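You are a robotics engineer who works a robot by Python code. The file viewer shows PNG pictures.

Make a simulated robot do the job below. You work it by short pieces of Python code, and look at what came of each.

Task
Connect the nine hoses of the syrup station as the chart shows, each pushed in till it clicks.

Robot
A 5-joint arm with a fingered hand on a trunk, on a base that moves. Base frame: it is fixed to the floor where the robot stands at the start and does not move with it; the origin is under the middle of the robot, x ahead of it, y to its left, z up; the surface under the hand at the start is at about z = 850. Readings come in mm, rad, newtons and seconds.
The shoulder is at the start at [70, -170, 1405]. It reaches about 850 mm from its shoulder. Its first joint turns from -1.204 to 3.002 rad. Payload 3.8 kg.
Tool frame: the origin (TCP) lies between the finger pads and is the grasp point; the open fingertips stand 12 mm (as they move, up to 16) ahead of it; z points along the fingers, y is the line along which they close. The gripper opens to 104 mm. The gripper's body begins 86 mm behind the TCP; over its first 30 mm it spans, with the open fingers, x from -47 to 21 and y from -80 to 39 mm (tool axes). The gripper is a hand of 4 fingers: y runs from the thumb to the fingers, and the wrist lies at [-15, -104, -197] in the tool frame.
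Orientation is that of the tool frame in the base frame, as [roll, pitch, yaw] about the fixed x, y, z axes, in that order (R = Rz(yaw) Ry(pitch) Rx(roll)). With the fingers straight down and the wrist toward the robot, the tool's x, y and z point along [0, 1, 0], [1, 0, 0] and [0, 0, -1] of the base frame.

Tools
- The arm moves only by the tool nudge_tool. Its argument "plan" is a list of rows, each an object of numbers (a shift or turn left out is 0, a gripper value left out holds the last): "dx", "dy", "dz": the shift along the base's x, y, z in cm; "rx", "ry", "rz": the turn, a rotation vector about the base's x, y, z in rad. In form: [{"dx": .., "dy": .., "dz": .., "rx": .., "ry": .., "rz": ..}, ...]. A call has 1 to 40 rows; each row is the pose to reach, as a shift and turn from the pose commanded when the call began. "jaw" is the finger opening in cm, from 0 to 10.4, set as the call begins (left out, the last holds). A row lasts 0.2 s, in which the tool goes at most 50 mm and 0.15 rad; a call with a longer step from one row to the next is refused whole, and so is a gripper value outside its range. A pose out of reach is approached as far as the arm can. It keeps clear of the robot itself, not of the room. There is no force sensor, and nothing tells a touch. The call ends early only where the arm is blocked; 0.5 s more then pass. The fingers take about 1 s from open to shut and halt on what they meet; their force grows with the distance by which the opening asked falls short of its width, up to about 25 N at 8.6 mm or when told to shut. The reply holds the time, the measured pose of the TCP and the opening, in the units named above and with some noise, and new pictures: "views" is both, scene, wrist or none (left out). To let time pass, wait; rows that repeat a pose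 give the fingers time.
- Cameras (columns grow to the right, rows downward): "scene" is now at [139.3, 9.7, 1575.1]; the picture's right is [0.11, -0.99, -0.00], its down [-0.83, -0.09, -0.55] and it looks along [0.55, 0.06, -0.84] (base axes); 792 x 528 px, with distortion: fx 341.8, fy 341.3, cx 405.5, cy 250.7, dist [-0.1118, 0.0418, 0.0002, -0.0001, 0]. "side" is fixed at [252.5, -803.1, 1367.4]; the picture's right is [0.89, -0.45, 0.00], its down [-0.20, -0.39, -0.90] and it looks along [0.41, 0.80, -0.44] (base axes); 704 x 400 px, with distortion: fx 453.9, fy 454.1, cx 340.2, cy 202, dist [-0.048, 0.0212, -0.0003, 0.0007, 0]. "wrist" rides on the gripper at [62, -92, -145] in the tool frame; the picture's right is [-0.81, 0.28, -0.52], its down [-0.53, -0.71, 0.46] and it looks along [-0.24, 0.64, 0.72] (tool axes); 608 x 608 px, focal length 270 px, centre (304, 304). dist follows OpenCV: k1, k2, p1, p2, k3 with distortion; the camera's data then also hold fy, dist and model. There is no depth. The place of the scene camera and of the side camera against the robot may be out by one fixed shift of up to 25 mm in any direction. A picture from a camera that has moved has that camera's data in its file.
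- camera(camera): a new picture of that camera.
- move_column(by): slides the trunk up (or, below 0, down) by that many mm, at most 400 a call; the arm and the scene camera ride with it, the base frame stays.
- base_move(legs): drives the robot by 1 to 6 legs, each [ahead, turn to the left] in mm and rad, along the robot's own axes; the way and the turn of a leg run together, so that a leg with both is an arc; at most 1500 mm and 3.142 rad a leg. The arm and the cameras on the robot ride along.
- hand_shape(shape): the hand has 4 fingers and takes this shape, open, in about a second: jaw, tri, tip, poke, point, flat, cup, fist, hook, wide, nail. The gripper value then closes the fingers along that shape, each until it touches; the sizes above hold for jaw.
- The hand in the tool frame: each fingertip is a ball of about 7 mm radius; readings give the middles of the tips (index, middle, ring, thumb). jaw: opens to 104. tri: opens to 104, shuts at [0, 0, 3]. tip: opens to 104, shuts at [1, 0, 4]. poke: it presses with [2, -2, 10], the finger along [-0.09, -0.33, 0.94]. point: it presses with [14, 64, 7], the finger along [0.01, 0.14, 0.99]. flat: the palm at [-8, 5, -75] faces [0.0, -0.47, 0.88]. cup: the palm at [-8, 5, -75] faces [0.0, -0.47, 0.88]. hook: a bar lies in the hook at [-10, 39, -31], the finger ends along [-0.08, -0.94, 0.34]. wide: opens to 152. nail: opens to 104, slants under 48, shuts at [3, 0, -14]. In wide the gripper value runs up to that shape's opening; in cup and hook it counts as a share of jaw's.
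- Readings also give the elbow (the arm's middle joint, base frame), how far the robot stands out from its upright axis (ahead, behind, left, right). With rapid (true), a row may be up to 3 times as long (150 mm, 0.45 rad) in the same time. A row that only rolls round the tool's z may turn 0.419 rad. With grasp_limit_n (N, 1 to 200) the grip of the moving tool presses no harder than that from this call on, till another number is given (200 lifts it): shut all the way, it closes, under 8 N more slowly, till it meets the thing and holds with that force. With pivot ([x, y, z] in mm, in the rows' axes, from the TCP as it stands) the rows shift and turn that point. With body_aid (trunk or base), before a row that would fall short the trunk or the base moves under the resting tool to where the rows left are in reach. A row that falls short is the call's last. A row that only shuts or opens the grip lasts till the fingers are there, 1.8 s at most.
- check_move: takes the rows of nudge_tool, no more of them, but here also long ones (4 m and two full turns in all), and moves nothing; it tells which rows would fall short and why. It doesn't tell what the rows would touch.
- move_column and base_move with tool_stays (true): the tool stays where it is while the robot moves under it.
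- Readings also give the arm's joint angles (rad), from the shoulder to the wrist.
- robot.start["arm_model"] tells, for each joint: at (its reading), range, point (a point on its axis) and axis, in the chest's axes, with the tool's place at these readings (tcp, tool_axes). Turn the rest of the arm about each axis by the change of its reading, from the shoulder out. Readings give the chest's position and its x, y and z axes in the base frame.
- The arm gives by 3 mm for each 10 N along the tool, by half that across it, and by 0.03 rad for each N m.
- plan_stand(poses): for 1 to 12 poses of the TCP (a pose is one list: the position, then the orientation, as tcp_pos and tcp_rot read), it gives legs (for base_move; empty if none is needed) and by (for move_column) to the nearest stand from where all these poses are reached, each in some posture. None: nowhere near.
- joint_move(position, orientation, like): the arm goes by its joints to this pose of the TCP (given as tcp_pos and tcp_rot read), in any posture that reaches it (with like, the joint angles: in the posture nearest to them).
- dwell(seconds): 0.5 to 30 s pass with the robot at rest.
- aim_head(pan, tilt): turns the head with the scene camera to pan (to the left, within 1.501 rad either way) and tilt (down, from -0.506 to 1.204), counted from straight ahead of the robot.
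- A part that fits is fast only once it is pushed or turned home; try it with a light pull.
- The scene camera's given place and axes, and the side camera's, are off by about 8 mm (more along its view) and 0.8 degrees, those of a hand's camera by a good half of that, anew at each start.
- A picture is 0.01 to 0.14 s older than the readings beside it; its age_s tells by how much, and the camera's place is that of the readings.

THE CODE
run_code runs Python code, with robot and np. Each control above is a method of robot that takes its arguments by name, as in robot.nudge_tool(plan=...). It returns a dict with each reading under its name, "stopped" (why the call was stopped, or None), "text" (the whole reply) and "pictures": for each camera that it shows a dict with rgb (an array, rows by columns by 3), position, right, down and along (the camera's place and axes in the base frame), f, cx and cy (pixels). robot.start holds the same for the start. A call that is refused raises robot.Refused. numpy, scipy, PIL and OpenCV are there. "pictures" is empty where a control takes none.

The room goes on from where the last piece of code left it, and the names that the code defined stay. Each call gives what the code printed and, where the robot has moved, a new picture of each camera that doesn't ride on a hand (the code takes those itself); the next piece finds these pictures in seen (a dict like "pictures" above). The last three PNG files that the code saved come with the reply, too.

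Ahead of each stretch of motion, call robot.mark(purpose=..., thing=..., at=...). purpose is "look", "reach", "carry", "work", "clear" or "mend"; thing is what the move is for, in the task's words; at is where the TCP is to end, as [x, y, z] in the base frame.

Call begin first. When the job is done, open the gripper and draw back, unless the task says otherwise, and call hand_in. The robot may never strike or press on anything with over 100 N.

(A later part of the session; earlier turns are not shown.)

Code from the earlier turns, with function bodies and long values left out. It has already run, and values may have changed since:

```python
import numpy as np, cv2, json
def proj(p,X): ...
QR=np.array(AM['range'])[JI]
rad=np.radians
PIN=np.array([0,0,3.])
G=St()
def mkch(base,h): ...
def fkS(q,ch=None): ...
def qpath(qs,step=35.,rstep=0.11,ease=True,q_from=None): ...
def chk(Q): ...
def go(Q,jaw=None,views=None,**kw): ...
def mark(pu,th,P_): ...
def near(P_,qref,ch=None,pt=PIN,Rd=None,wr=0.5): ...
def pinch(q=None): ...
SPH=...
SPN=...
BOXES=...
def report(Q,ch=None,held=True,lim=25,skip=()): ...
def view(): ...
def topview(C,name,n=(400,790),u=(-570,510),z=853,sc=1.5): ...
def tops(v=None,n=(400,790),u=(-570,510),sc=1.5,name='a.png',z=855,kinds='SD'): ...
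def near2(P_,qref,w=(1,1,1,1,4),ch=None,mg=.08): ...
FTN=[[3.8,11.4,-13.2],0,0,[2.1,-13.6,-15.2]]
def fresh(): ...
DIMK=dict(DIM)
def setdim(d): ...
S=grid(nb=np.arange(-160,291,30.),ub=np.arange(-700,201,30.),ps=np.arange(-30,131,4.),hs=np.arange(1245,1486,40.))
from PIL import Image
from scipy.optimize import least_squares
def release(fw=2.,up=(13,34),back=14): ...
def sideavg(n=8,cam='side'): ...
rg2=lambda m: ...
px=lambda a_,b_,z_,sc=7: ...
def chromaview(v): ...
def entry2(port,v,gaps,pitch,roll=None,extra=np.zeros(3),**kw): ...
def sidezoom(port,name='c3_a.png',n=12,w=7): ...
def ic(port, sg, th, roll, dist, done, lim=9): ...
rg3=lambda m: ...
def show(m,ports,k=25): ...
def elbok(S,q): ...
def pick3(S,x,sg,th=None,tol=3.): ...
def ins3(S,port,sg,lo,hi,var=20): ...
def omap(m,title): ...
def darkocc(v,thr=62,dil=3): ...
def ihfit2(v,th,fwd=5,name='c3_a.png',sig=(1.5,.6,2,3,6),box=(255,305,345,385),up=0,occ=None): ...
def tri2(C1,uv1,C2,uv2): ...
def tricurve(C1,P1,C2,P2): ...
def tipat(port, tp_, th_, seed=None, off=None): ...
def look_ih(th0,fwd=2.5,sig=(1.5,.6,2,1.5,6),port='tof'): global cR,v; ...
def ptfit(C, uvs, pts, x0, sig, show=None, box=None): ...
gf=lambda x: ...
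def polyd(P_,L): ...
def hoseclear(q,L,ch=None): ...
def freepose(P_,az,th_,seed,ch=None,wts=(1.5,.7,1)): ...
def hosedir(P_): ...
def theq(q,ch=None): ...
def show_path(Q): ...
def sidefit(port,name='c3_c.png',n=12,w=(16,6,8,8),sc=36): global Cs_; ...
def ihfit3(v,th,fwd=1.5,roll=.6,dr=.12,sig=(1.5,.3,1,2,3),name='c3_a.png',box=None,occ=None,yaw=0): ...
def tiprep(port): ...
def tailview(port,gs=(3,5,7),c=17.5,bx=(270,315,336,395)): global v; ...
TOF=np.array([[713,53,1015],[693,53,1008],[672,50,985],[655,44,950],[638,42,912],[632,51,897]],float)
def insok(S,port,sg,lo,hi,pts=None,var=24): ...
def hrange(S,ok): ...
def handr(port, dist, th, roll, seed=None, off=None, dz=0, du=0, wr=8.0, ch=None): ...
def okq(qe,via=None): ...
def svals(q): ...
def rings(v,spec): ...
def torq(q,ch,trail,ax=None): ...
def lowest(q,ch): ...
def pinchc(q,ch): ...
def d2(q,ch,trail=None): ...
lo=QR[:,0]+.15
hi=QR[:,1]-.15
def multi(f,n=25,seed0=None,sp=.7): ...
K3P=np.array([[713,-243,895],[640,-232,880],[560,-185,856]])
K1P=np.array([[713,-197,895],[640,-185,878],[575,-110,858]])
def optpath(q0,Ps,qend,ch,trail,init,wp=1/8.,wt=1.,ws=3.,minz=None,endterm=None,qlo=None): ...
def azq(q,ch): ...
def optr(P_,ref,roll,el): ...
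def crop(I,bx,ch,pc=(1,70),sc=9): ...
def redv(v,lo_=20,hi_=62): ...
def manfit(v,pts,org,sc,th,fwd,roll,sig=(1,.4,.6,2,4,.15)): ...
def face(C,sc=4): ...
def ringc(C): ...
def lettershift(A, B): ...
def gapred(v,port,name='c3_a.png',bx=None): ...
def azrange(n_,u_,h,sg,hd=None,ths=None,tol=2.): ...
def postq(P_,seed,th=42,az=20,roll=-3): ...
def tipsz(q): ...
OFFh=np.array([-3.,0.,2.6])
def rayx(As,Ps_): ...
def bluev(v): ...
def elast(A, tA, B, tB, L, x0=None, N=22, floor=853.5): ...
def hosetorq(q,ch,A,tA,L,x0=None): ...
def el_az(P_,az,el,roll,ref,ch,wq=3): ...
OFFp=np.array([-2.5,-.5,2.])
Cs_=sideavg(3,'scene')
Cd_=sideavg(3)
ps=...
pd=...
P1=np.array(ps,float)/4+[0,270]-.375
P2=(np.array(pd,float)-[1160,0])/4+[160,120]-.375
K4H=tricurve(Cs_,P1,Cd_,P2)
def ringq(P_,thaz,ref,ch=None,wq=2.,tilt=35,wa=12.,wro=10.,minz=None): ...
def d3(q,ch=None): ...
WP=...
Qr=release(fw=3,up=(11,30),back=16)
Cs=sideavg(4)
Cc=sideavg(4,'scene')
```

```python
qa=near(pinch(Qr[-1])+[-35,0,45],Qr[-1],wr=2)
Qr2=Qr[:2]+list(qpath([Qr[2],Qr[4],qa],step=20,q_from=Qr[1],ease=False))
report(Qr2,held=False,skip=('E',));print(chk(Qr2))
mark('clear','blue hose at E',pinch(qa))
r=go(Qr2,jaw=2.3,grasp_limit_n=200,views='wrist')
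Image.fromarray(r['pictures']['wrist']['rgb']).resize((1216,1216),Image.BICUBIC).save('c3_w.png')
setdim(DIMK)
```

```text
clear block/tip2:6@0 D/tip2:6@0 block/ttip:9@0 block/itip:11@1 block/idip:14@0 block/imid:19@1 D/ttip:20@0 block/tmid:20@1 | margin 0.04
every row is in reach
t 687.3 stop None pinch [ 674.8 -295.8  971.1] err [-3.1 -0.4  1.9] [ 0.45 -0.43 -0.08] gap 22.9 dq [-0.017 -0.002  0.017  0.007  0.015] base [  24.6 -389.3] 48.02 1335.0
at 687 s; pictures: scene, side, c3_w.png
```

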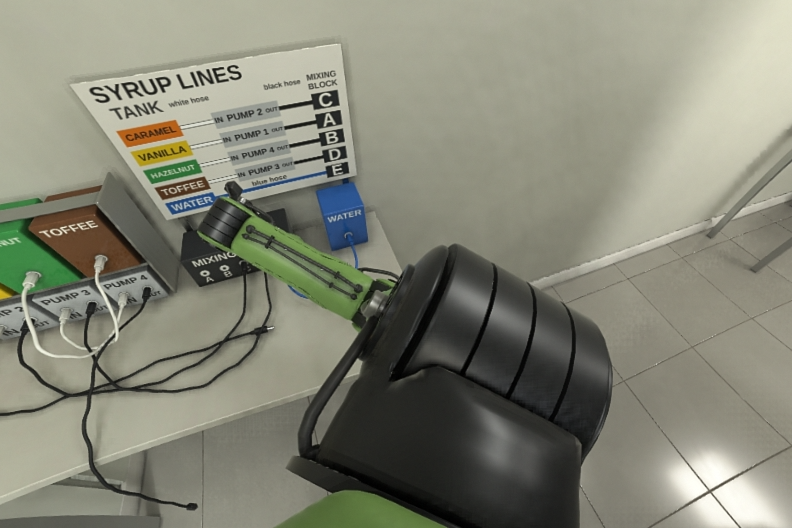

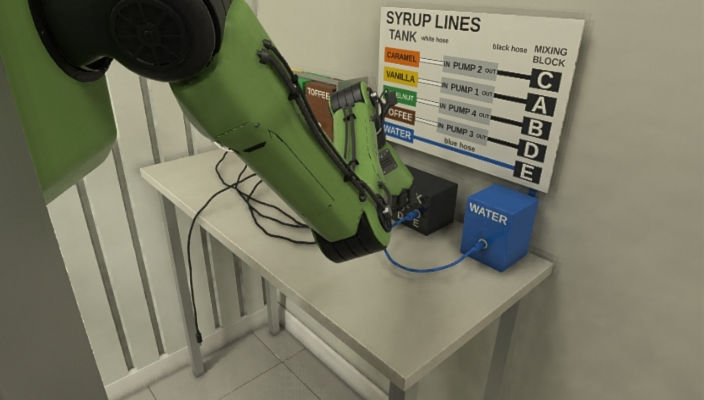

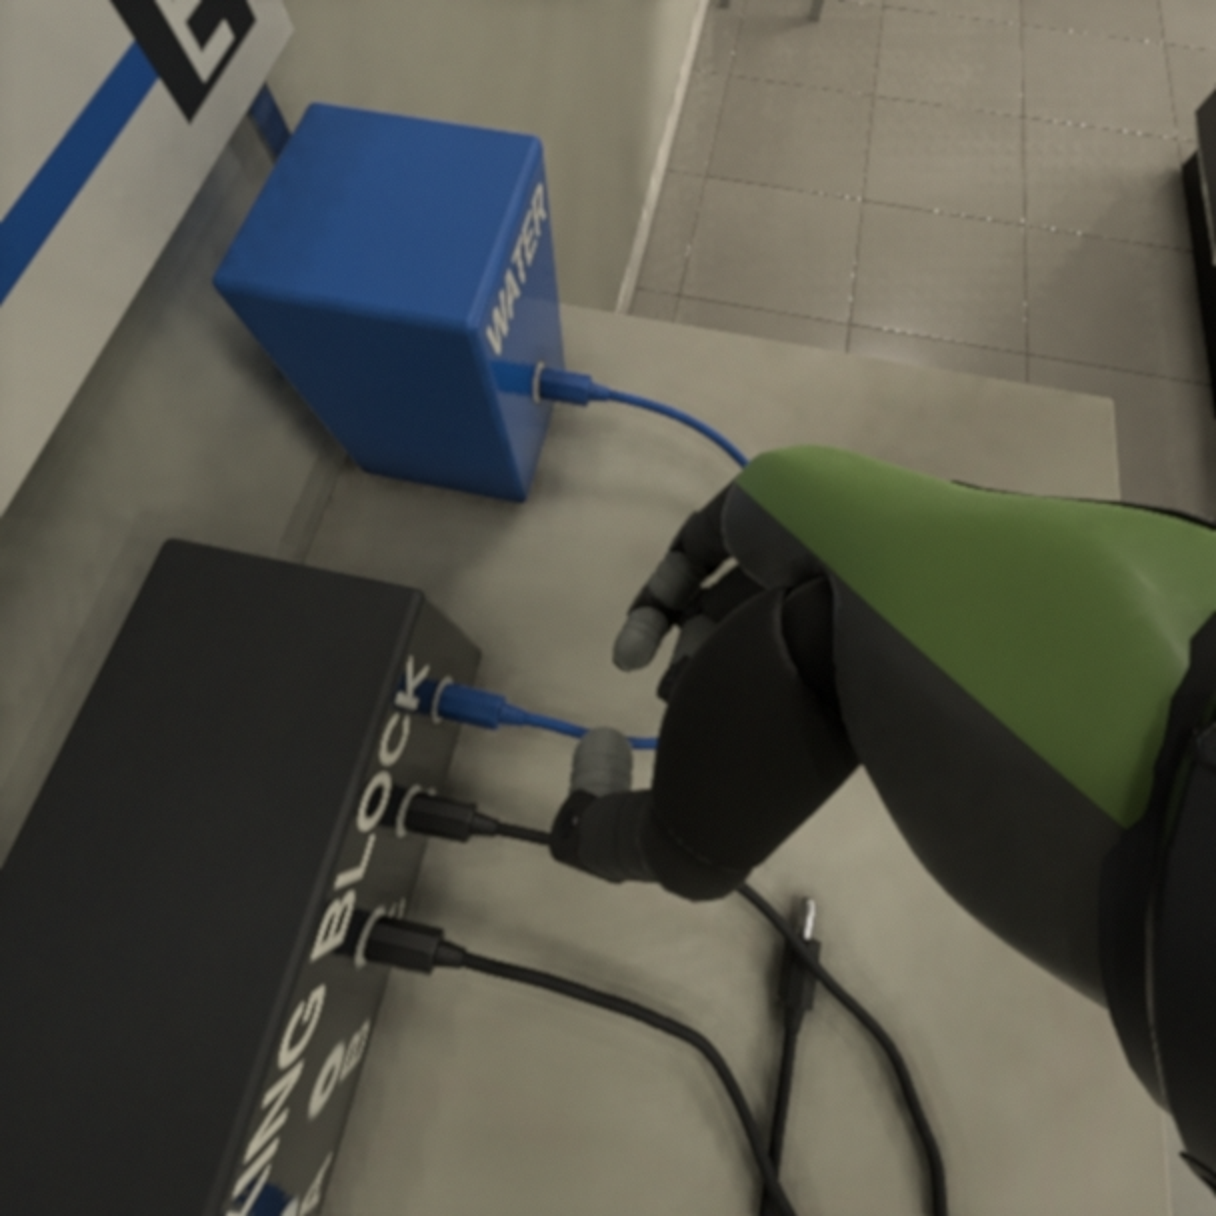

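```python
print(G.r['text'][:1500])
print(S.shape,[ (np.unique(S[:,i]).min(),np.unique(S[:,i]).max(),len(np.unique(S[:,i]))) for i in range(4)])
print(QR,lo,hi)
print(BOXES); print(list(zip(SPN,SPH.round().tolist())))
```

```text
time_s: 687.3
tcp_pos: [729.6, -115.2, 957.6]
tcp_rot: [-2.679, -0.407, -0.034]
finger_gap: 22.9
shape: nail
fingertips: [[2.9, 18.7, -12.1], [-7.7, -4.7, -47.2], [-24.9, -6.7, -55.3], [2.0, -20.5, -15.5]]
joint angles: [0.347, 0.469, 0.0, 1.653, 0.0, -1.96, 2.578]
elbow: [500.4, -342.8, 1064.9]
joints allow a turn about the tool's z of: [0.0, 0.0]
trunk travel left (down, up): [-793.0, 147.0]
robot x, y, heading: [118.2, -369.1, 1.086]
stands out: [545.0, 272.0, 309.0, 459.0]
chest position: [119.3, -369.3, 1341.2]
chest axes: [[0.4643, 0.8857, -0.0002], [-0.8857, 0.4643, 0.0003], [0.0003, 0.0, 1.0]]
head pan, tilt: [-1.201, 0.852]
(142352, 4) [(np.float64(-160.0), np.float64(290.0), 16), (np.float64(-700.0), np.float64(200.0), 31), (np.float64(-0.5235987755982988), np.float64(2.2689280275926285), 41), (np.float64(1245.0), np.float64(1485.0), 7)]
[[-1.15  2.97]
 [-0.4   2.57]
 [ 0.03  2.51]
 [-2.01  2.01]
 [-3.    3.  ]] [-1.   -0.25  0.5  -1.86 -2.85] [2.82 2.42 2.36 1.86 2.85]
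{'table': ((412, -557, 820), (900, 497, 850)), 'rack': ((748.8, -15, 850), (900, 482, 1165)), 'block': ((748.8, -326, 850), (850, -68, 950)), 'water': ((748.8, -510, 850), (850, -404, 1000)), 'back': ((850, -2000, 0), (1000, 2000, 2500)), 'left': ((-2000, 526, 0), (2000, 700, 2500))}
[('itip', [4.0, 12.0, -14.0, 7.0]), ('idip', [3.0, 27.0, -20.0, 8.0]), ('imid', [5.0, 36.0, -32.0, 8.0]), ('ipip', [7.0, 44.0, -46.0, 9.0]), ('imcp', [8.0, 22.0, -85.0, 14.0]), ('mpip', [-11.0, 33.0, -33.0, 8.0]), ('mdip', [-10.0, 10.0, -32.0, 8.0]), ('rpip', [-30.0, 31.0, -37.0, 8.0]), ('rdip', [-28.0, 8.0, -38.0, 8.0]), ('rmcp', [-33.0, 22.0, -82.0, 14.0]), ('ttip', [2.0, -14.0, -15.0, 8.0]), ('tip2', [2.0, -36.0, -18.0, 9.0]), ('tmid', [0.0, -44.0, -55.0, 13.0]), ('tbase', [2.0, -38.0, -90.0, 18.0]), ('palm', [-12.0, -20.0, -115.0, 36.0]), ('palm2', [-15.0, -60.0, -145.0, 42.0]), ('wrist', [-15.0, -104.0, -197.0, 55.0]), ('cam', [65.0, -100.0, -152.0, 16.0])]
at 687 s; pictures: none, as the robot has not moved
```

```python
v=view()
tops(v,n=(400,790),u=(-570,420),sc=1.5,name='c3_top.png',z=854)
print(K1P,K3P,TOF)
```

```text
[[ 713 -197  895]
 [ 640 -185  878]
 [ 575 -110  858]] [[ 713 -243  895]
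 [ 640 -232  880]
 [ 560 -185  856]] [[ 713.   53. 1015.]
 [ 693.   53. 1008.]
 [ 672.   50.  985.]
 [ 655.   44.  950.]
 [ 638.   42.  912.]
 [ 632.   51.  897.]]
at 687 s; pictures: c3_top.png
```

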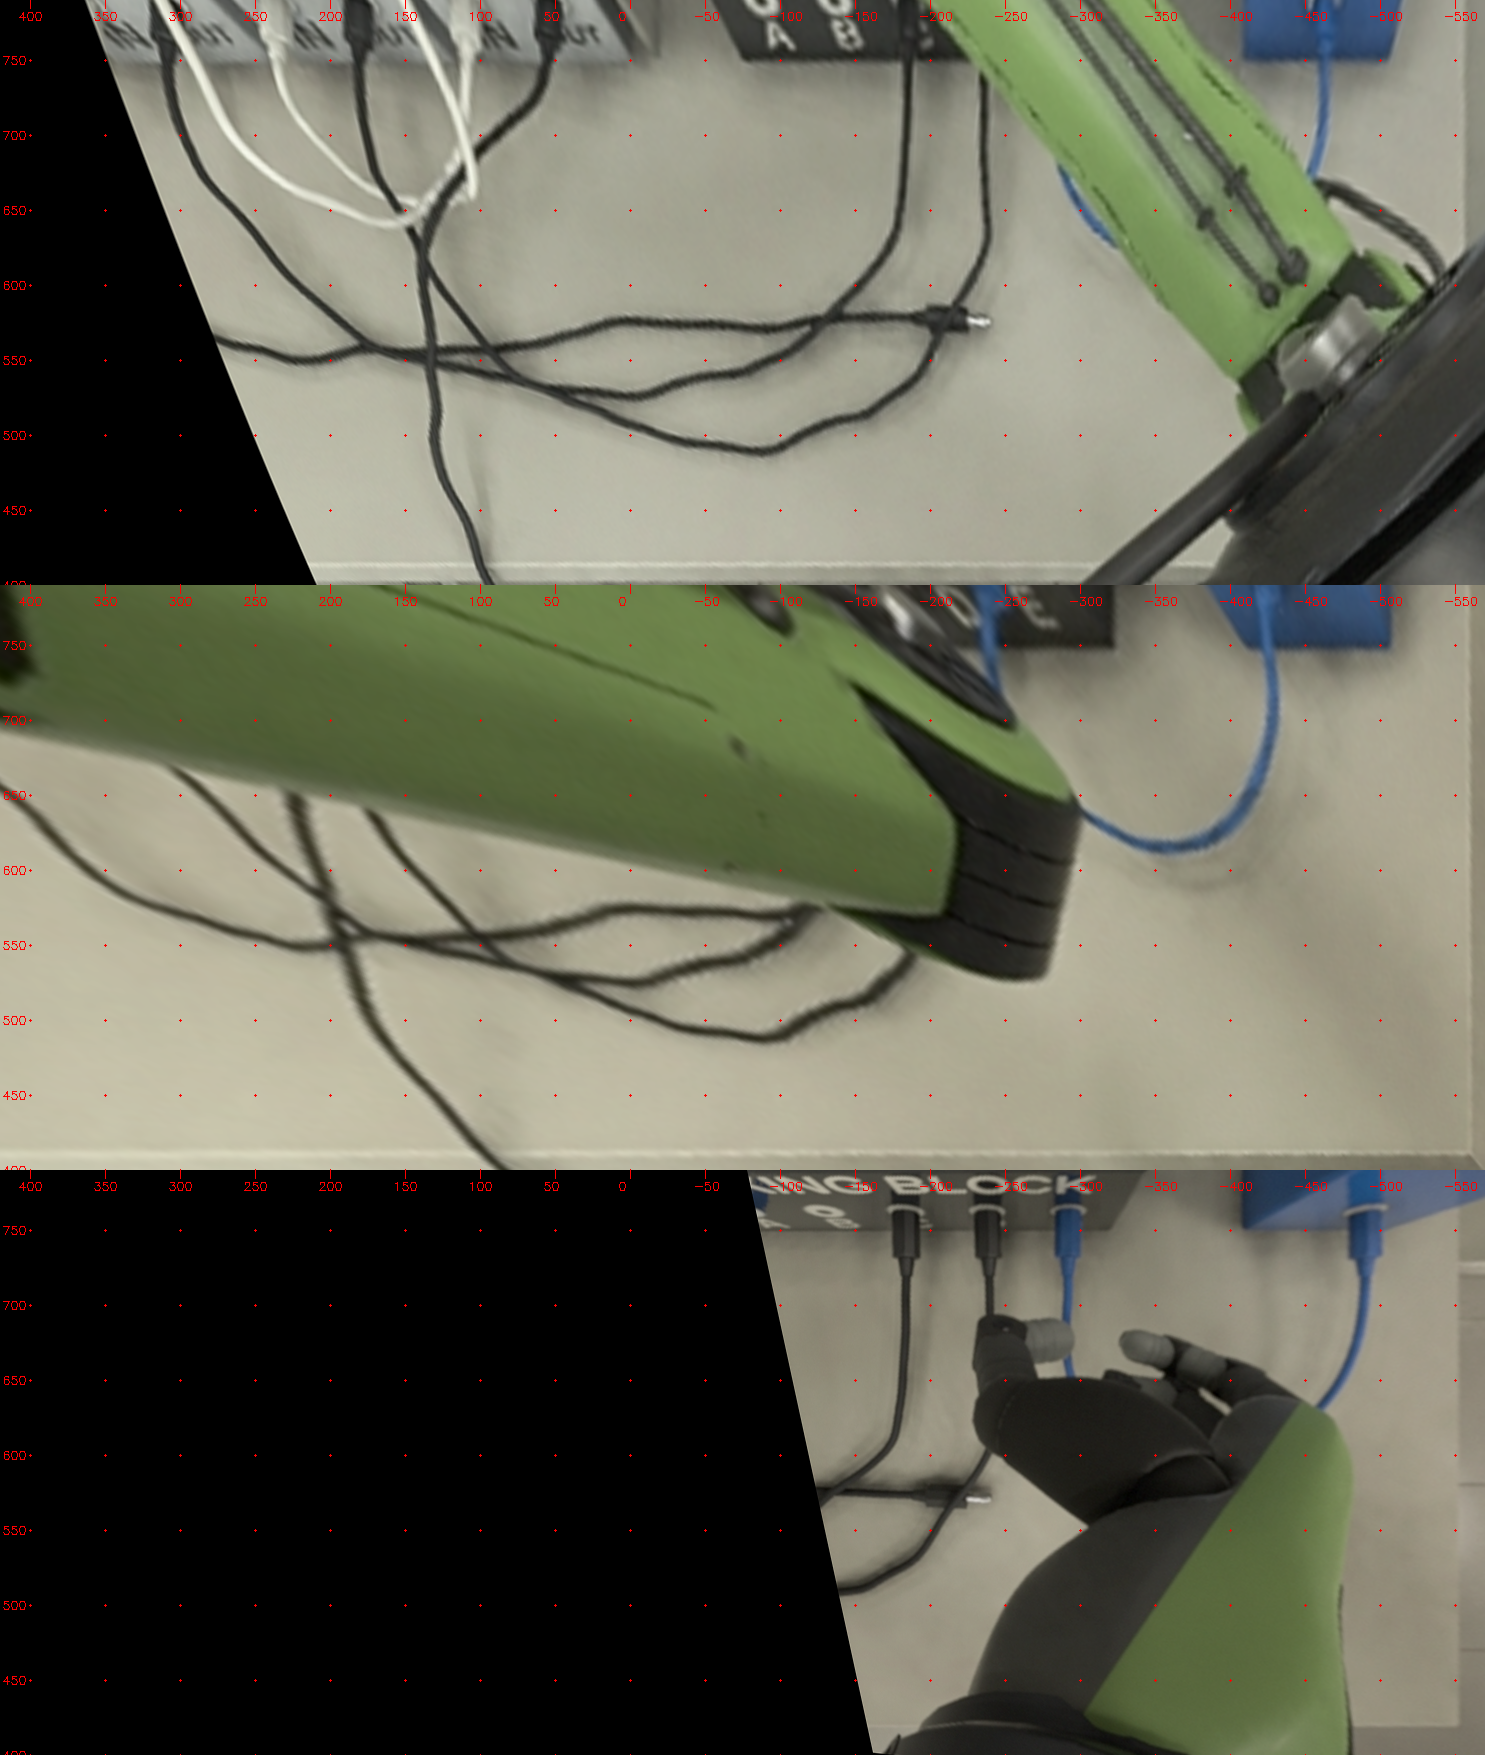

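```python
def ringf(P_,thaz,ch,tilt=35,wa=8.,wro=5.,up=0,ref=None,wq=0.,tow=None):
    def f(q):
        p_,R=fkS(q,ch);t=-R[:,1];az=np.degrees(np.arctan2(t[1],t[0]));tl=np.degrees(np.arccos(-R[2,2]))
        o=[*((p_+R@PIN-P_)/3),((az-thaz+180)%360-180)/wa,(np.degrees(np.arcsin(t[2]))-up)/wro,max(0,tl-tilt)/6,max(0,45-svals(q))/4]
        if ref is not None: o+=list((q-ref)*wq)
        return np.array(o)
    return f
print('now',d3(G.q))
for P_ in [(572,-75,861),(590,30,861)]:
  for az in (180,0):
    for c,q in multi(ringf(np.array(P_,float),az,G.ch,up=10 if az else 0),n=16,seed0=G.q,sp=1.)[:3]:
        if c<3: print(P_,az,round(c,2),d3(q))
for az in (90,135,-90):
    for c,q in multi(ringf(np.array((470,103,873.)),az,G.ch,up=5),n=16,seed0=G.q,sp=1.)[:3]:
        if c<4: print('ring',az,round(c,2),d3(q))
```

```text
now q [ 0.36  0.47  1.64 -1.97  2.56] pinch [ 678. -295.  969.] thumb az 84 up 23 tilt 34 (toward 35) low 954 sv 134
(572, -75, 861) 180 0.0 q [ 0.27  0.1   1.45 -1.07  1.05] pinch [572. -75. 861.] thumb az 180 up 10 tilt 30 (toward 107) low 851 sv 145
(590, 30, 861) 180 0.12 q [ 0.54  0.    0.98 -0.82  1.04] pinch [590.  30. 861.] thumb az -176 up 10 tilt 36 (toward 108) low 846 sv 96
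ring -90 0.0 q [ 0.7  -0.23  0.82 -0.97 -0.72] pinch [470. 103. 873.] thumb az -89 up 4 tilt 13 (toward -21) low 864 sv 70
at 687 s; pictures: none, as the robot has not moved
```

```python
import time
t0=time.time()
def box(S_,ok,hd=None):
    out=[]
    for h_ in (np.unique(np.degrees(S_[ok,2]).round()) if hd is None else hd):
        m=ok&(np.abs(np.degrees(S_[:,2])-h_)<.5)
        if m.any(): out.append('  hd %d: N=%d n %d..%d u %d..%d h %d..%d'%(h_,m.sum(),S_[m,0].min(),S_[m,0].max(),S_[m,1].min(),S_[m,1].max(),S_[m,3].min(),S_[m,3].max()))
    return '\n'.join(out)
S2=np.array([[n_,u_,rad(hd),h] for n_ in range(-160,291,30) for u_ in range(-1150,201,30) for hd in range(20,137,4) for h in range(1245,1486,40)])
okB,RB=insok(S2,'B',-1,22,40);print('B',hrange(S2,okB));print(box(S2,okB))
okA,RA=insok(S2,'A',-1,22,40);print('A',hrange(S2,okA));print(box(S2,okA))
for x in [(500,-450,-95),(500,-450,-110),(500,-450,-80),(625,-95,-70)]:
    ok=pick3(S2,x,-1);print(x,hrange(S2,ok));print(box(S2,ok))
print(time.time()-t0)
```

```text
hd 104: N=10 n -40..170 u -430..-310 h 1405..1445
  hd 108: N=10 n 20..200 u -460..-340 h 1445..1485
  hd 112: N=12 n 20..260 u -490..-370 h 1445..1485
  hd 116: N=13 n 20..260 u -490..-370 h 1445..1485
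  hd 120: N=16 n 50..290 u -520..-430 h 1445..1485
  hd 124: N=15 n 50..290 u -520..-430 h 1445..1485
  hd 128: N=11 n 110..290 u -550..-460 h 1485..1485
  hd 132: N=10 n 110..290 u -550..-460 h 1485..1485
  hd 136: N=4 n 140..290 u -550..-520 h 1485..1485
A 20..136
  hd 20: N=219 n -40..290 u -310..-70 h 1245..1485
  hd 24: N=254 n -40..290 u -310..-70 h 1245..1485
  hd 28: N=268 n -40..290 u -340..-40 h 1245..1485
  hd 32: N=265 n -40..290 u -370..-40 h 1245..1485
  hd 36: N=236 n -40..290 u -370..-40 h 1245..1485
  hd 40: N=198 n -40..290 u -400..-10 h 1245..1485
  hd 44: N=142 n -40..230 u -430..20 h 1245..1485
  hd 48: N=103 n -40..200 u -430..20 h 1245..1485
  hd 52: N=70 n -10..170 u -460..-40 h 1245..1485
  hd 56: N=50 n -10..170 u -490..-310 h 1245..1485
  hd 60: N=31 n -10..140 u -490..-100 h 1245..1445
  hd 64: N=15 n 20..110 u -520..-430 h 1245..1405
  hd 68: N=9 n 20..110 u -520..-490 h 1245..1325
  hd 72: N=7 n 20..110 u -550..-100 h 1245..1405
  hd 76: N=6 n -10..80 u -580..-100 h 1245..1405
  hd 80: N=3 n -10..80 u -580..-130 h 1285..1405
  hd 84: N=4 n -70..80 u -250..-130 h 1365..1405
  hd 88: N=4 n -40..80 u -280..-160 h 1405..1405
  hd 92: N=7 n -40..140 u -670..-190 h 1245..1445
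  hd 96: N=9 n -40..140 u -340..-220 h 1405..1445
  hd 100: N=10 n -40..140 u -340..-250 h 1405..1445
  hd 104: N=13 n -40..230 u -400..-250 h 1405..1485
  hd 108: N=14 n -10..200 u -400..-280 h 1445..1485
  hd 112: N=13 n 20..230 u -430..-310 h 1445..1485
  hd 116: N=16 n -10..290 u -460..-340 h 1405..1485
  hd 120: N=14 n 50..290 u -460..-370 h 1445..1485
  hd 124: N=16 n 50..290 u -490..-400 h 1445..1485
  hd 128: N=16 n 80..290 u -490..-400 h 1445..1485
  hd 132: N=9 n 110..290 u -490..-400 h 1485..1485
  hd 136: N=7 n 140..290 u -520..-460 h 1485..1485
(500, -450, -95) 20..136
  hd 20: N=37 n -160..20 u 20..200 h 1245..1285
  hd 24: N=39 n -160..20 u -40..200 h 1245..1285
  hd 28: N=38 n -160..20 u -70..200 h 1245..1285
  hd 32: N=37 n -160..-10 u -100..200 h 1245..1285
  hd 36: N=39 n -160..-10 u -130..200 h 1245..1325
  hd 40: N=36 n -160..-40 u -190..200 h 1245..1325
  hd 44: N=39 n -160..-10 u -220..170 h 1245..1325
  hd 48: N=39 n -160..-10 u -250..170 h 1245..1325
  hd 52: N=28 n -160..-10 u -310..110 h 1245..1325
  hd 56: N=38 n -160..-10 u -340..80 h 1245..1365
  hd 60: N=39 n -160..-40 u -370..80 h 1245..1365
  hd 64: N=33 n -160..-10 u -400..20 h 1285..1365
  hd 68: N=41 n -160..-10 u -430..20 h 1285..1405
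  hd 72: N=46 n -160..-10 u -430..-40 h 1325..1405
  hd 76: N=43 n -160..-10 u -490..-10 h 1325..1405
  hd 80: N=49 n -160..20 u -550..-100 h 1325..1445
  hd 84: N=63 n -160..-10 u -580..-100 h 1325..1445
  hd 88: N=63 n -160..20 u -610..-70 h 1325..1485
  hd 92: N=76 n -160..50 u -700..-130 h 1285..1485
  hd 96: N=77 n -160..80 u -730..-160 h 1285..1485
  hd 100: N=72 n -160..80 u -760..-160 h 1285..1485
  hd 104: N=58 n -130..110 u -820..-190 h 1245..1485
  hd 108: N=48 n -70..140 u -820..-190 h 1325..1485
  hd 112: N=38 n -40..140 u -850..-220 h 1325..1485
  hd 116: N=28 n -10..200 u -880..-220 h 1325..1485
  hd 120: N=18 n 20..200 u -880..-220 h 1405..1485
  hd 124: N=13 n 50..230 u -820..-220 h 1445..1485
  hd 128: N=10 n 50..260 u -460..-220 h 1445..1485
  hd 132: N=11 n 80..290 u -460..-220 h 1445..1485
  hd 136: N=8 n 110..290 u -430..-220 h 1445..1485
(500, -450, -110) 20..132
  hd 20: N=37 n -100..110 u -10..200 h 1245..1285
  hd 24: N=41 n -130..110 u -40..200 h 1245..1325
  hd 28: N=52 n -130..80 u -70..200 h 1245..1325
  hd 32: N=60 n -160..50 u -100..200 h 1245..1325
  hd 36: N=54 n -160..50 u -130..200 h 1245..1325
  hd 40: N=57 n -160..50 u -160..200 h 1245..1365
  hd 44: N=60 n -160..50 u -190..200 h 1245..1365
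  hd 48: N=56 n -160..50 u -220..200 h 1245..1365
  hd 52: N=52 n -160..50 u -250..140 h 1285..1405
  hd 56: N=58 n -160..50 u -280..140 h 1285..1405
  hd 60: N=60 n -160..50 u -310..110 h 1325..1405
  hd 64: N=50 n -160..50 u -340..80 h 1325..1445
  hd 68: N=58 n -160..50 u -400..50 h 1325..1445
  hd 72: N=67 n -160..80 u -460..50 h 1325..1445
  hd 76: N=68 n -160..80 u -490..-10 h 1325..1485
  hd 80: N=76 n -160..110 u -520..-10 h 1325..1485
  hd 84: N=68 n -160..80 u -580..-40 h 1325..1485
  hd 88: N=57 n -160..110 u -610..-10 h 1325..1485
  hd 92: N=55 n -160..140 u -640..-100 h 1325..1485
  hd 96: N=41 n -160..170 u -700..-40 h 1285..1485
  hd 100: N=30 n -70..170 u -730..-100 h 1365..1485
  hd 104: N=16 n 50..200 u -730..-100 h 1445..1485
  hd 108: N=12 n 110..230 u -400..-130 h 1445..1485
  hd 112: N=11 n 110..260 u -400..-130 h 1445..1485
  hd 116: N=11 n 140..290 u -400..-100 h 1445..1485
  hd 120: N=10 n 140..290 u -370..-130 h 1445..1485
  hd 124: N=6 n 170..290 u -340..-130 h 1485..1485
  hd 128: N=6 n 200..290 u -310..-130 h 1485..1485
  hd 132: N=2 n 230..290 u -250..-160 h 1485..1485
(500, -450, -80) 20..136
  hd 20: N=37 n -160..-40 u -10..200 h 1245..1325
  hd 24: N=33 n -160..-70 u -40..200 h 1245..1325
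  hd 28: N=27 n -160..-100 u -70..200 h 1245..1325
  hd 32: N=21 n -160..-70 u -100..170 h 1245..1285
  hd 36: N=9 n -160..-100 u -130..140 h 1245..1285
  hd 40: N=6 n -160..-100 u -190..-130 h 1245..1245
  hd 44: N=9 n -160..-70 u -220..-70 h 1245..1285
  hd 48: N=10 n -160..-40 u -280..-160 h 1245..1285
  hd 52: N=9 n -160..-40 u -310..-190 h 1245..1285
  hd 56: N=9 n -160..-40 u -340..-280 h 1245..1285
  hd 60: N=10 n -160..-70 u -400..-220 h 1245..1325
  hd 64: N=13 n -160..-70 u -430..-250 h 1245..1325
  hd 68: N=14 n -160..-40 u -490..-310 h 1245..1325
  hd 72: N=16 n -160..-70 u -520..-250 h 1245..1365
  hd 76: N=17 n -160..-70 u -520..-280 h 1285..1365
  hd 80: N=21 n -160..-40 u -580..-340 h 1285..1365
  hd 84: N=26 n -160..-10 u -610..-310 h 1285..1405
  hd 88: N=38 n -160..-40 u -700..-280 h 1245..1405
  hd 92: N=42 n -160..-10 u -730..-340 h 1245..1445
  hd 96: N=45 n -160..-40 u -760..-340 h 1245..1445
  hd 100: N=67 n -160..-10 u -790..-310 h 1285..1445
  hd 104: N=74 n -160..20 u -850..-310 h 1245..1485
  hd 108: N=78 n -160..50 u -880..-310 h 1245..1485
  hd 112: N=76 n -130..80 u -910..-310 h 1245..1485
  hd 116: N=68 n -130..110 u -940..-340 h 1245..1485
  hd 120: N=58 n -70..140 u -970..-370 h 1245..1485
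  hd 124: N=50 n -70..170 u -1000..-370 h 1245..1485
  hd 128: N=32 n -40..200 u -970..-340 h 1365..1485
  hd 132: N=21 n -40..260 u -910..-340 h 1445..1485
  hd 136: N=16 n -10..290 u -880..-340 h 1445..1485
(625, -95, -70) 32..136
  hd 32: N=3 n -160..-100 u 200..200 h 1245..1245
  hd 36: N=6 n -160..-70 u 170..200 h 1245..1245
  hd 40: N=13 n -160..-40 u 140..200 h 1245..1285
  hd 44: N=18 n -160..-40 u 110..200 h 1245..1285
  hd 48: N=22 n -160..-10 u 80..200 h 1245..1285
  hd 52: N=22 n -160..20 u 20..200 h 1245..1285
  hd 56: N=31 n -160..50 u -10..200 h 1245..1285
  hd 60: N=28 n -160..50 u -40..200 h 1245..1285
  hd 64: N=30 n -160..50 u -100..200 h 1245..1325
  hd 68: N=37 n -160..50 u -130..140 h 1245..1325
  hd 72: N=46 n -160..50 u -190..140 h 1245..1325
  hd 76: N=46 n -160..50 u -220..140 h 1245..1325
  hd 80: N=50 n -160..80 u -280..140 h 1245..1365
  hd 84: N=60 n -160..50 u -310..50 h 1245..1365
  hd 88: N=71 n -160..80 u -340..50 h 1245..1365
  hd 92: N=67 n -160..110 u -400..50 h 1245..1405
  hd 96: N=74 n -160..80 u -430..-10 h 1245..1405
  hd 100: N=75 n -130..110 u -460..-10 h 1245..1405
  hd 104: N=70 n -100..140 u -490..-10 h 1245..1445
  hd 108: N=76 n -100..140 u -550..-40 h 1245..1445
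  hd 112: N=77 n -40..170 u -580..-70 h 1245..1445
  hd 116: N=79 n -40..200 u -610..-70 h 1245..1485
  hd 120: N=84 n -40..230 u -640..-70 h 1245..1485
  hd 124: N=74 n -10..260 u -640..-70 h 1285..1485
  hd 128: N=64 n -10..290 u -670..-70 h 1285..1485
  hd 132: N=48 n 50..290 u -700..-100 h 1245..1485
  hd 136: N=22 n 80..290 u -580..-100 h 1445..1485
7.45958948135376
at 687 s; pictures: none, as the robot has not moved
```

```python
print(PIN,FTN,OFFh,OFFp)
def rq(P_,thaz,up,ref,ch=None,tilt=35,wq=.3,wa=6.,wro=3.,lo_=None):
    ch=ch or G.ch
    return least_squares(ringf(np.array(P_,float),thaz,ch,tilt=tilt,wa=wa,wro=wro,up=up,ref=ref,wq=wq),np.clip(ref,lo+.01,hi-.01),bounds=(lo,hi)).x
OFFk=np.array([-3,-.4,2.])
q0=np.array([.27,.1,1.45,-1.07,1.05])
qh=rq(np.array([572,-75,890])-OFFk,180,12,q0);print(d3(qh))
qv=near2(np.array([615,-190,965.]),(G.q+qh)/2,w=(1,1,1,1,2));print(d3(qv))
Qa=qpath([qv,qh],step=38,rstep=.13)
report(Qa,held=False);print(chk(Qa),len(Qa))
for q in Qa: print(d3(q))
K4L_=np.vstack([[714,27,895],[670,35,905],K4H[:,:3]])
for P_,az in [((572,-75,860),180),((600,-45,860),188),((612,-5,860),197),((607,33,860),200)]:
    q=rq(np.array(P_)-OFFk,az,12,q0);print(d3(q),hoseclear(q,K4L_),hoseclear(q,TOF),hoseclear(q,K1P),tipsz(q))
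```

```text
[  3.   -1.3 -14.3] [[3.8, 11.4, -13.2], 0, 0, [2.1, -13.6, -15.2]] [-3.   0.   2.6] [-2.5 -0.5  2. ]
q [ 0.32  0.1   1.49 -1.24  1.02] pinch [575. -75. 888.] thumb az 179 up 11 tilt 27 (toward 114) low 878 sv 146
q [ 0.3   0.31  1.8  -1.76  1.79] pinch [ 615. -190.  965.] thumb az 135 up 21 tilt 31 (toward 84) low 951 sv 141
clear  | margin 0.04
every row is in reach 15
q [ 0.36  0.47  1.65 -1.96  2.53] pinch [ 674. -290.  970.] thumb az 87 up 23 tilt 33 (toward 37) low 955 sv 135
q [ 0.35  0.45  1.69 -1.96  2.45] pinch [ 667. -279.  972.] thumb az 92 up 23 tilt 33 (toward 43) low 957 sv 136
q [ 0.34  0.43  1.73 -1.94  2.34] pinch [ 657. -264.  973.] thumb az 99 up 23 tilt 33 (toward 50) low 958 sv 138
q [ 0.32  0.41  1.76 -1.91  2.23] pinch [ 648. -250.  972.] thumb az 106 up 23 tilt 32 (toward 58) low 957 sv 139
q [ 0.31  0.39  1.78 -1.88  2.12] pinch [ 639. -235.  970.] thumb az 114 up 22 tilt 32 (toward 65) low 956 sv 139
q [ 0.31  0.36  1.79 -1.84  2.01] pinch [ 630. -219.  968.] thumb az 121 up 22 tilt 32 (toward 72) low 954 sv 140
q [ 0.3   0.34  1.8  -1.8   1.89] pinch [ 622. -204.  966.] thumb az 128 up 22 tilt 32 (toward 78) low 952 sv 140
q [ 0.3   0.31  1.8  -1.76  1.77] pinch [ 614. -188.  964.] thumb az 136 up 21 tilt 31 (toward 85) low 951 sv 141
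q [ 0.3   0.28  1.79 -1.7   1.65] pinch [ 608. -171.  960.] thumb az 143 up 20 tilt 31 (toward 90) low 947 sv 141
q [ 0.3   0.25  1.76 -1.63  1.53] pinch [ 602. -153.  953.] thumb az 151 up 19 tilt 31 (toward 96) low 940 sv 142
q [ 0.3   0.22  1.71 -1.55  1.41] pinch [ 596. -135.  941.] thumb az 158 up 17 tilt 30 (toward 101) low 929 sv 144
q [ 0.31  0.18  1.65 -1.46  1.28] pinch [ 590. -116.  926.] thumb az 165 up 16 tilt 29 (toward 106) low 915 sv 145
q [ 0.31  0.15  1.58 -1.36  1.16] pinch [584. -96. 908.] thumb az 172 up 14 tilt 28 (toward 110) low 898 sv 146
q [ 0.32  0.12  1.52 -1.28  1.07] pinch [578. -82. 895.] thumb az 177 up 12 tilt 27 (toward 113) low 884 sv 146
q [ 0.32  0.1   1.49 -1.24  1.02] pinch [575. -75. 888.] thumb az 179 up 11 tilt 27 (toward 114) low 878 sv 146
q [ 0.31  0.1   1.4  -1.13  1.03] pinch [575. -75. 858.] thumb az 179 up 11 tilt 27 (toward 113) low 848 sv 140 (118, 'ipip') (119, 'ipip') (-4, 'rdip') {'itip': 0.8, 'idip': 2.3, 'ttip': 5.7, 'tip2': 11.9, 'cam': 162.8}
q [ 0.51  0.09  1.13 -1.13  0.81] pinch [603. -45. 858.] thumb az -172 up 11 tilt 21 (toward 130) low 848 sv 106 (71, 'ipip') (80, 'ipip') (43, 'rdip') {'itip': 0.7, 'idip': 2.6, 'ttip': 5.9, 'tip2': 12.1, 'cam': 161.9}
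q [ 0.71  0.06  0.8  -1.02  0.62] pinch [615.  -5. 858.] thumb az -163 up 11 tilt 18 (toward 146) low 848 sv 67 (26, 'ipip') (32, 'imcp') (80, 'tmid') {'itip': 0.7, 'idip': 2.7, 'ttip': 6.0, 'tip2': 12.2, 'cam': 160.5}
q [ 0.81  0.02  0.59 -0.87  0.64] pinch [610.  33. 858.] thumb az -161 up 10 tilt 20 (toward 139) low 848 sv 44 (1, 'imcp') (-3, 'imcp') (106, 'palm') {'itip': 1.1, 'idip': 3.3, 'ttip': 5.9, 'tip2': 11.7, 'cam': 160.7}
at 687 s; pictures: scene, side
```

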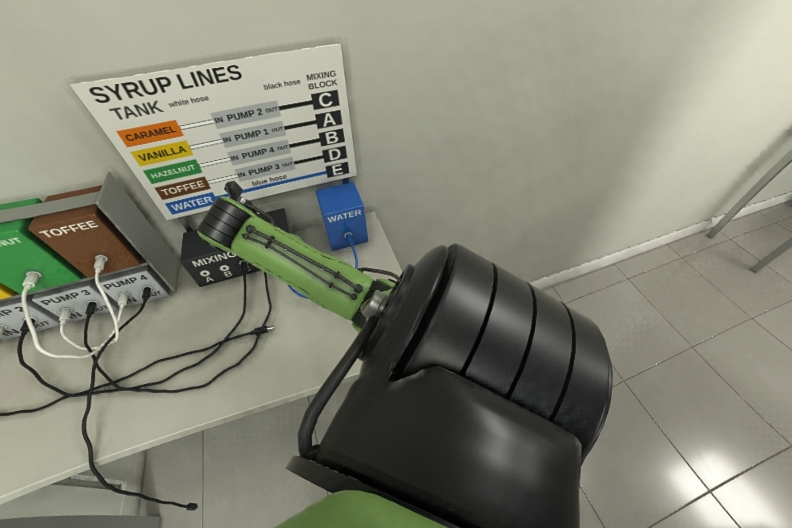

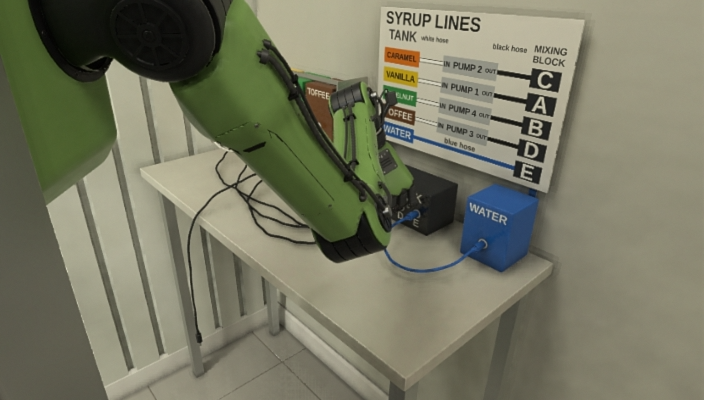

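```python
mark('reach','PUMP 1 OUT hose',[572,-75,862])
r=go(Qa,jaw=0.,grasp_limit_n=10,views='wrist')
print(r['fingertips'])
v=view();C=v['C']
im=np.array(Image.fromarray(C['rgb']).resize((1216,1216),Image.BICUBIC))
for P_ in [(571,-85,853),(572,-75,853),(574,-40,853),(577,0,853),(576,-130,853),(576,-211,858),(543,-70,853),(527,0,853)]:
    cv2.drawMarker(im,tuple(((proj(C,P_)[0]+.5)*2).astype(int).tolist()),(255,0,0),0,9,1)
Image.fromarray(im).save('c3_w.png')
tops(v,n=(470,700),u=(-260,120),sc=3,name='c3_top.png',z=853)
```

```text
t 690.9 stop None pinch [571.2 -74.7 890.1] err [-3.8 -0.   2.1] [ 0.17  0.33 -0.24] gap 0.0 dq [-0.012 -0.002  0.009  0.004  0.007] base [  24.6 -389.3] 48.02 1335.0
[[4.3, 2.6, -13.9], [-8.3, -3.3, -59.1], [-24.8, -3.9, -66.2], [1.5, -6.6, -15.0]]
at 691 s; pictures: scene, side, c3_w.png
```

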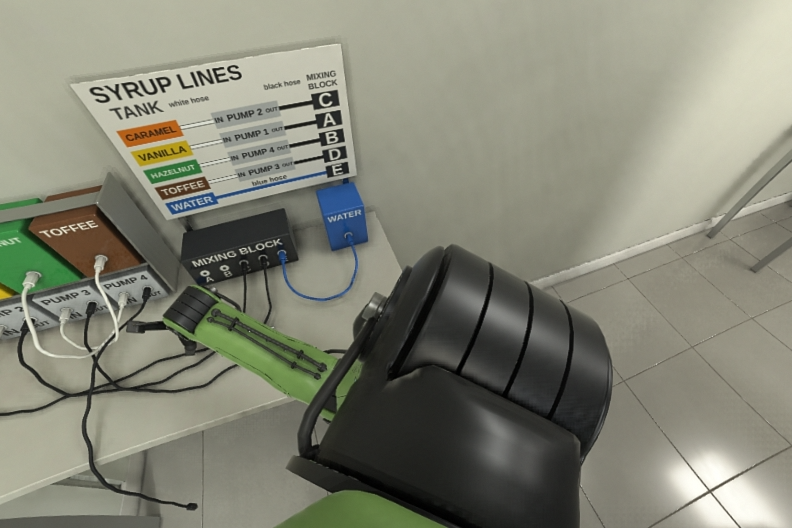

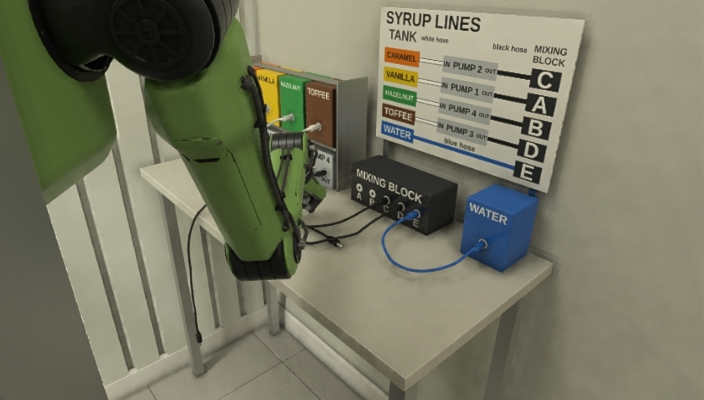

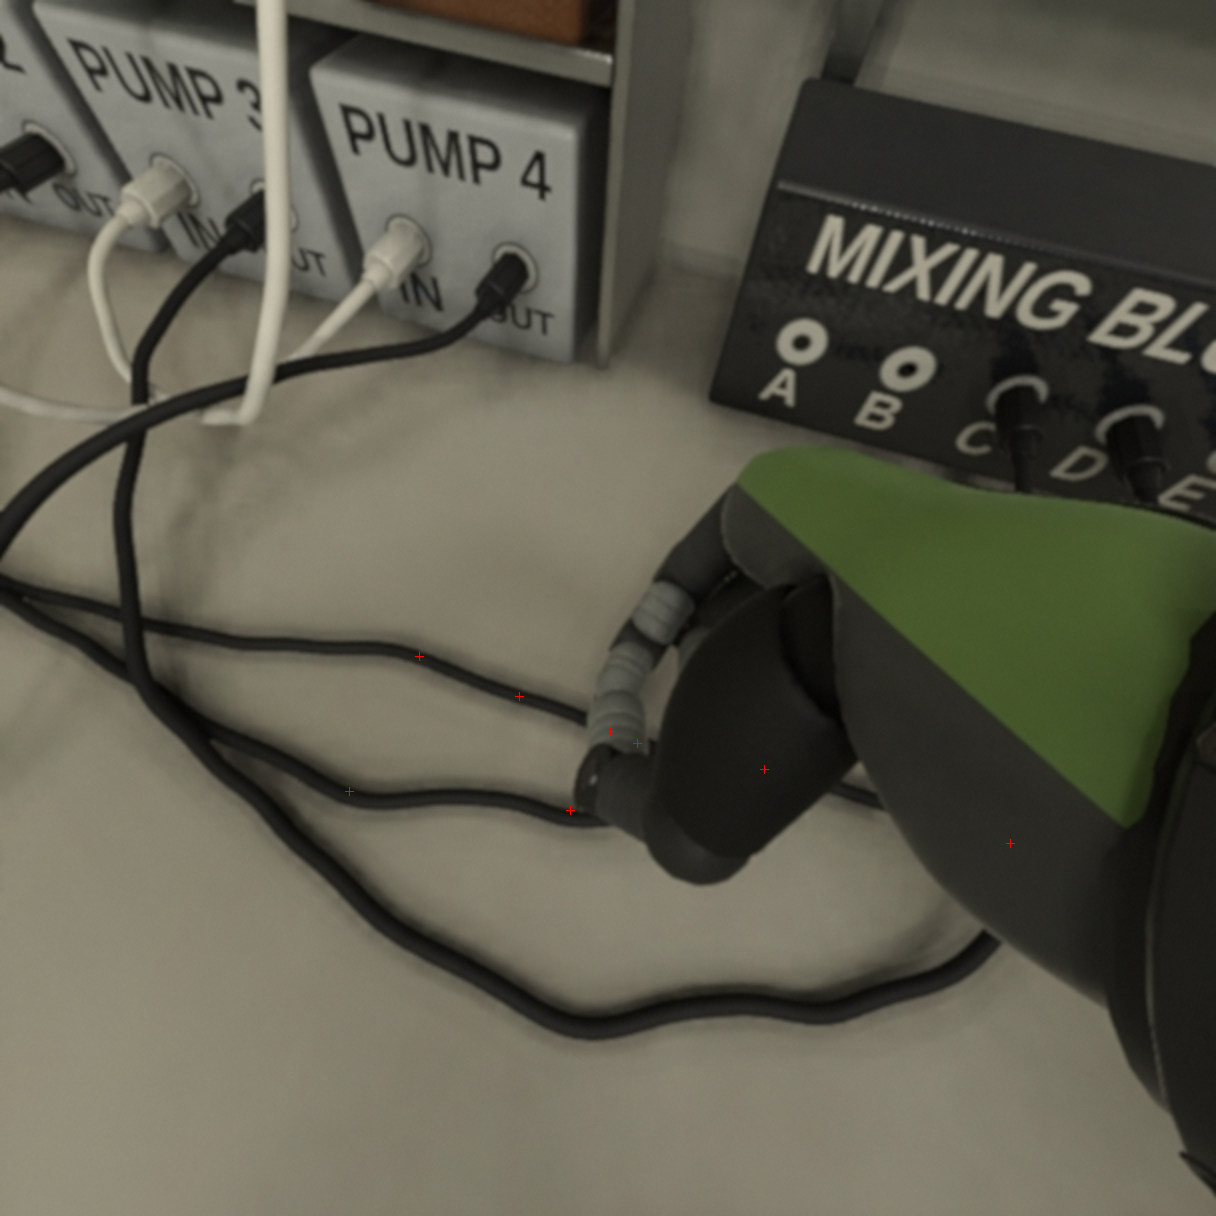

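```python
def onz(C,uv,z):
    d=np.array(C['along'])+(uv[0]-C['cx'])/C['f']*np.array(C['right'])+(uv[1]-C['cy'])/C['f']*np.array(C['down'])
    f=lambda x:(proj(C,[x[0],x[1],z])[0]-uv);P0=np.array(C['position'])+d*(z-C['position'][2])/d[2]
    return least_squares(f,P0[:2]).x
print([onz(C,np.array(p_)/2-.5,853).round(1) for p_ in [(585,715),(550,704),(519,696),(400,651),(600,822),(570,820)]])
OFFk=np.array([-3.6,0,2.2])
WPk=[((575,-75,872),180,12),((575,-75,859),180,12),((575,-75,858.8),180,12),((583,-66,858.8),181,12),((593,-52,858.8),183,11),((601,-35,858.8),186,10),((605,-15,858.8),188,9),((605,5,858.8),189,8),((602,20,858.8),189,8),((600,27,858.8),189,8)]
Qk=[];q=G.q
for P_,az,up in WPk:
    q=rq(np.array(P_)-OFFk,az,up,q,wq=.1);q=near(np.array(P_)-OFFk,q);Qk.append(q);print(d3(q),hoseclear(q,K4L_),hoseclear(q,TOF),tipsz(q))
report(Qk,held=False);print(chk(Qk))
```

```text
[array([574.9, -64.5]), array([574.9, -51.4]), array([574.2, -39.9]), array([576.6,   7.6]), array([542.5, -80.3]), array([540.2, -70.8])]
q [ 0.33  0.11  1.43 -1.18  1.02] pinch [579. -75. 870.] thumb az -179 up 12 tilt 27 (toward 114) low 859 sv 141 (115, 'ipip') (116, 'ipip') {'itip': 12.6, 'idip': 14.2, 'ttip': 17.6, 'tip2': 23.7, 'cam': 174.6}
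q [ 0.32  0.1   1.38 -1.13  1.02] pinch [579. -75. 857.] thumb az -179 up 12 tilt 27 (toward 114) low 846 sv 138 (117, 'ipip') (119, 'ipip') {'itip': -0.4, 'idip': 1.2, 'ttip': 4.6, 'tip2': 10.7, 'cam': 161.6}
q [ 0.32  0.1   1.38 -1.13  1.02] pinch [579. -75. 857.] thumb az -179 up 12 tilt 27 (toward 114) low 846 sv 138 (117, 'ipip') (119, 'ipip') {'itip': -0.6, 'idip': 1.0, 'ttip': 4.4, 'tip2': 10.5, 'cam': 161.4}
q [ 0.37  0.1   1.32 -1.12  0.99] pinch [587. -66. 857.] thumb az -179 up 11 tilt 26 (toward 116) low 846 sv 131 (105, 'ipip') (109, 'ipip') {'itip': -0.6, 'idip': 1.0, 'ttip': 4.4, 'tip2': 10.5, 'cam': 161.4}
q [ 0.42  0.09  1.23 -1.08  0.95] pinch [597. -52. 857.] thumb az -177 up 10 tilt 25 (toward 116) low 846 sv 121 (87, 'ipip') (94, 'ipip') {'itip': -0.4, 'idip': 1.5, 'ttip': 4.2, 'tip2': 10.0, 'cam': 160.3}
q [ 0.49  0.08  1.13 -1.03  0.88] pinch [605. -35. 857.] thumb az -174 up 9 tilt 24 (toward 118) low 847 sv 110 (66, 'ipip') (76, 'ipip') {'itip': -0.2, 'idip': 2.0, 'ttip': 4.0, 'tip2': 9.4, 'cam': 159.0}
q [ 0.54  0.07  1.04 -0.97  0.85] pinch [609. -15. 857.] thumb az -172 up 8 tilt 24 (toward 117) low 847 sv 99 (46, 'ipip') (58, 'ipip') {'itip': 0.0, 'idip': 2.5, 'ttip': 3.7, 'tip2': 8.8, 'cam': 157.8}
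q [ 0.58  0.05  0.96 -0.89  0.85] pinch [609.   5. 857.] thumb az -171 up 7 tilt 26 (toward 115) low 847 sv 91 (30, 'ipip') (40, 'imcp') {'itip': 0.3, 'idip': 2.9, 'ttip': 3.5, 'tip2': 8.1, 'cam': 156.5}
q [ 0.6   0.03  0.9  -0.84  0.86] pinch [606.  20. 857.] thumb az -170 up 7 tilt 28 (toward 114) low 847 sv 85 (22, 'ipip') (27, 'imcp') {'itip': 0.3, 'idip': 2.9, 'ttip': 3.4, 'tip2': 8.1, 'cam': 156.3}
q [ 0.61  0.02  0.88 -0.82  0.87] pinch [604.  27. 857.] thumb az -170 up 7 tilt 29 (toward 113) low 847 sv 83 (19, 'ipip') (21, 'imcp') {'itip': 0.3, 'idip': 2.8, 'ttip': 3.4, 'tip2': 8.0, 'cam': 156.1}
clear table/itip:-3@4 table/idip:-2@2 table/rpip:-2@2 table/ttip:1@9 table/mpip:2@2 table/rdip:4@9 table/tip2:5@8 table/mdip:6@9 table/imid:7@2 table/ipip:18@2 | margin 0.42
every row is in reach
at 691 s; pictures: scene, side
```

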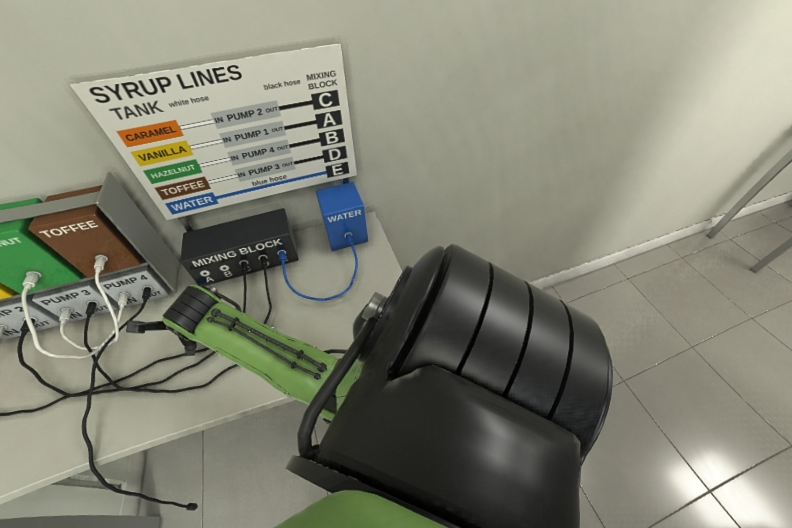

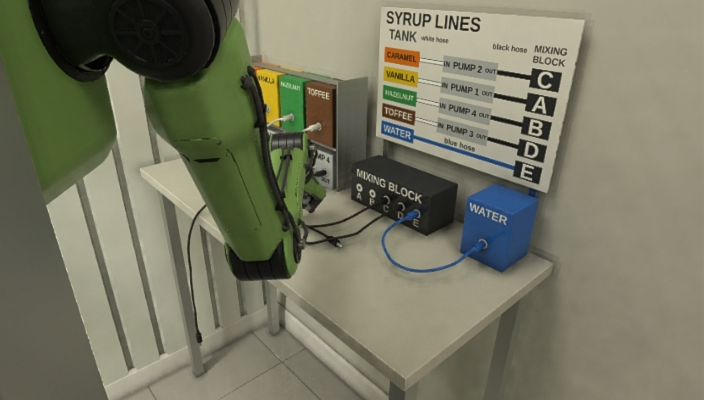

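```python
WPk=[((576,-75,874),180,8),((576,-75,862),180,7),((576,-75,859.2),180,7),((576.5,-74,859),180,7),((583,-66,859),181,7),((593,-52,859),183,7),((601,-35,859),186,6),((605,-15,859),188,6),((605,5,859),189,6),((602,20,859),189,6),((600,27,859),189,6)]
Qk=[];q=G.q
for P_,az,up in WPk:
    q=rq(np.array(P_)-OFFk,az,up,q,wq=.1);q=near(np.array(P_)-OFFk,q);Qk.append(q)
report(Qk,held=False);print(chk(Qk))
mark('work','PUMP 1 OUT hose',[600,27,859])
r=go(Qk[:7],jaw=.4,views='wrist')
print(r['fingertips'])
v=view();Image.fromarray(v['C']['rgb']).resize((1216,1216),Image.BICUBIC).save('c3_w.png')
```

```text
clear table/rpip:-4@3 table/itip:-2@2 table/rdip:1@2 table/idip:1@5 table/ttip:1@10 table/mpip:3@3 table/tip2:4@6 table/mdip:5@3 table/imid:10@2 table/ipip:21@2 | margin 0.42
every row is in reach
t 692.8 stop None pinch [600.9 -34.1 860.9] err [-3.7  1.1  4.2] [ 0.55  0.25 -0.27] gap 4.0 dq [-0.012 -0.003  0.015  0.     0.011] base [  24.6 -389.3] 48.02 1335.0
[[3.9, 9.2, -13.0], [-8.4, -4.1, -48.0], [-25.2, -6.4, -55.5], [3.2, -9.7, -14.8]]
at 693 s; pictures: scene, side, c3_w.png
```

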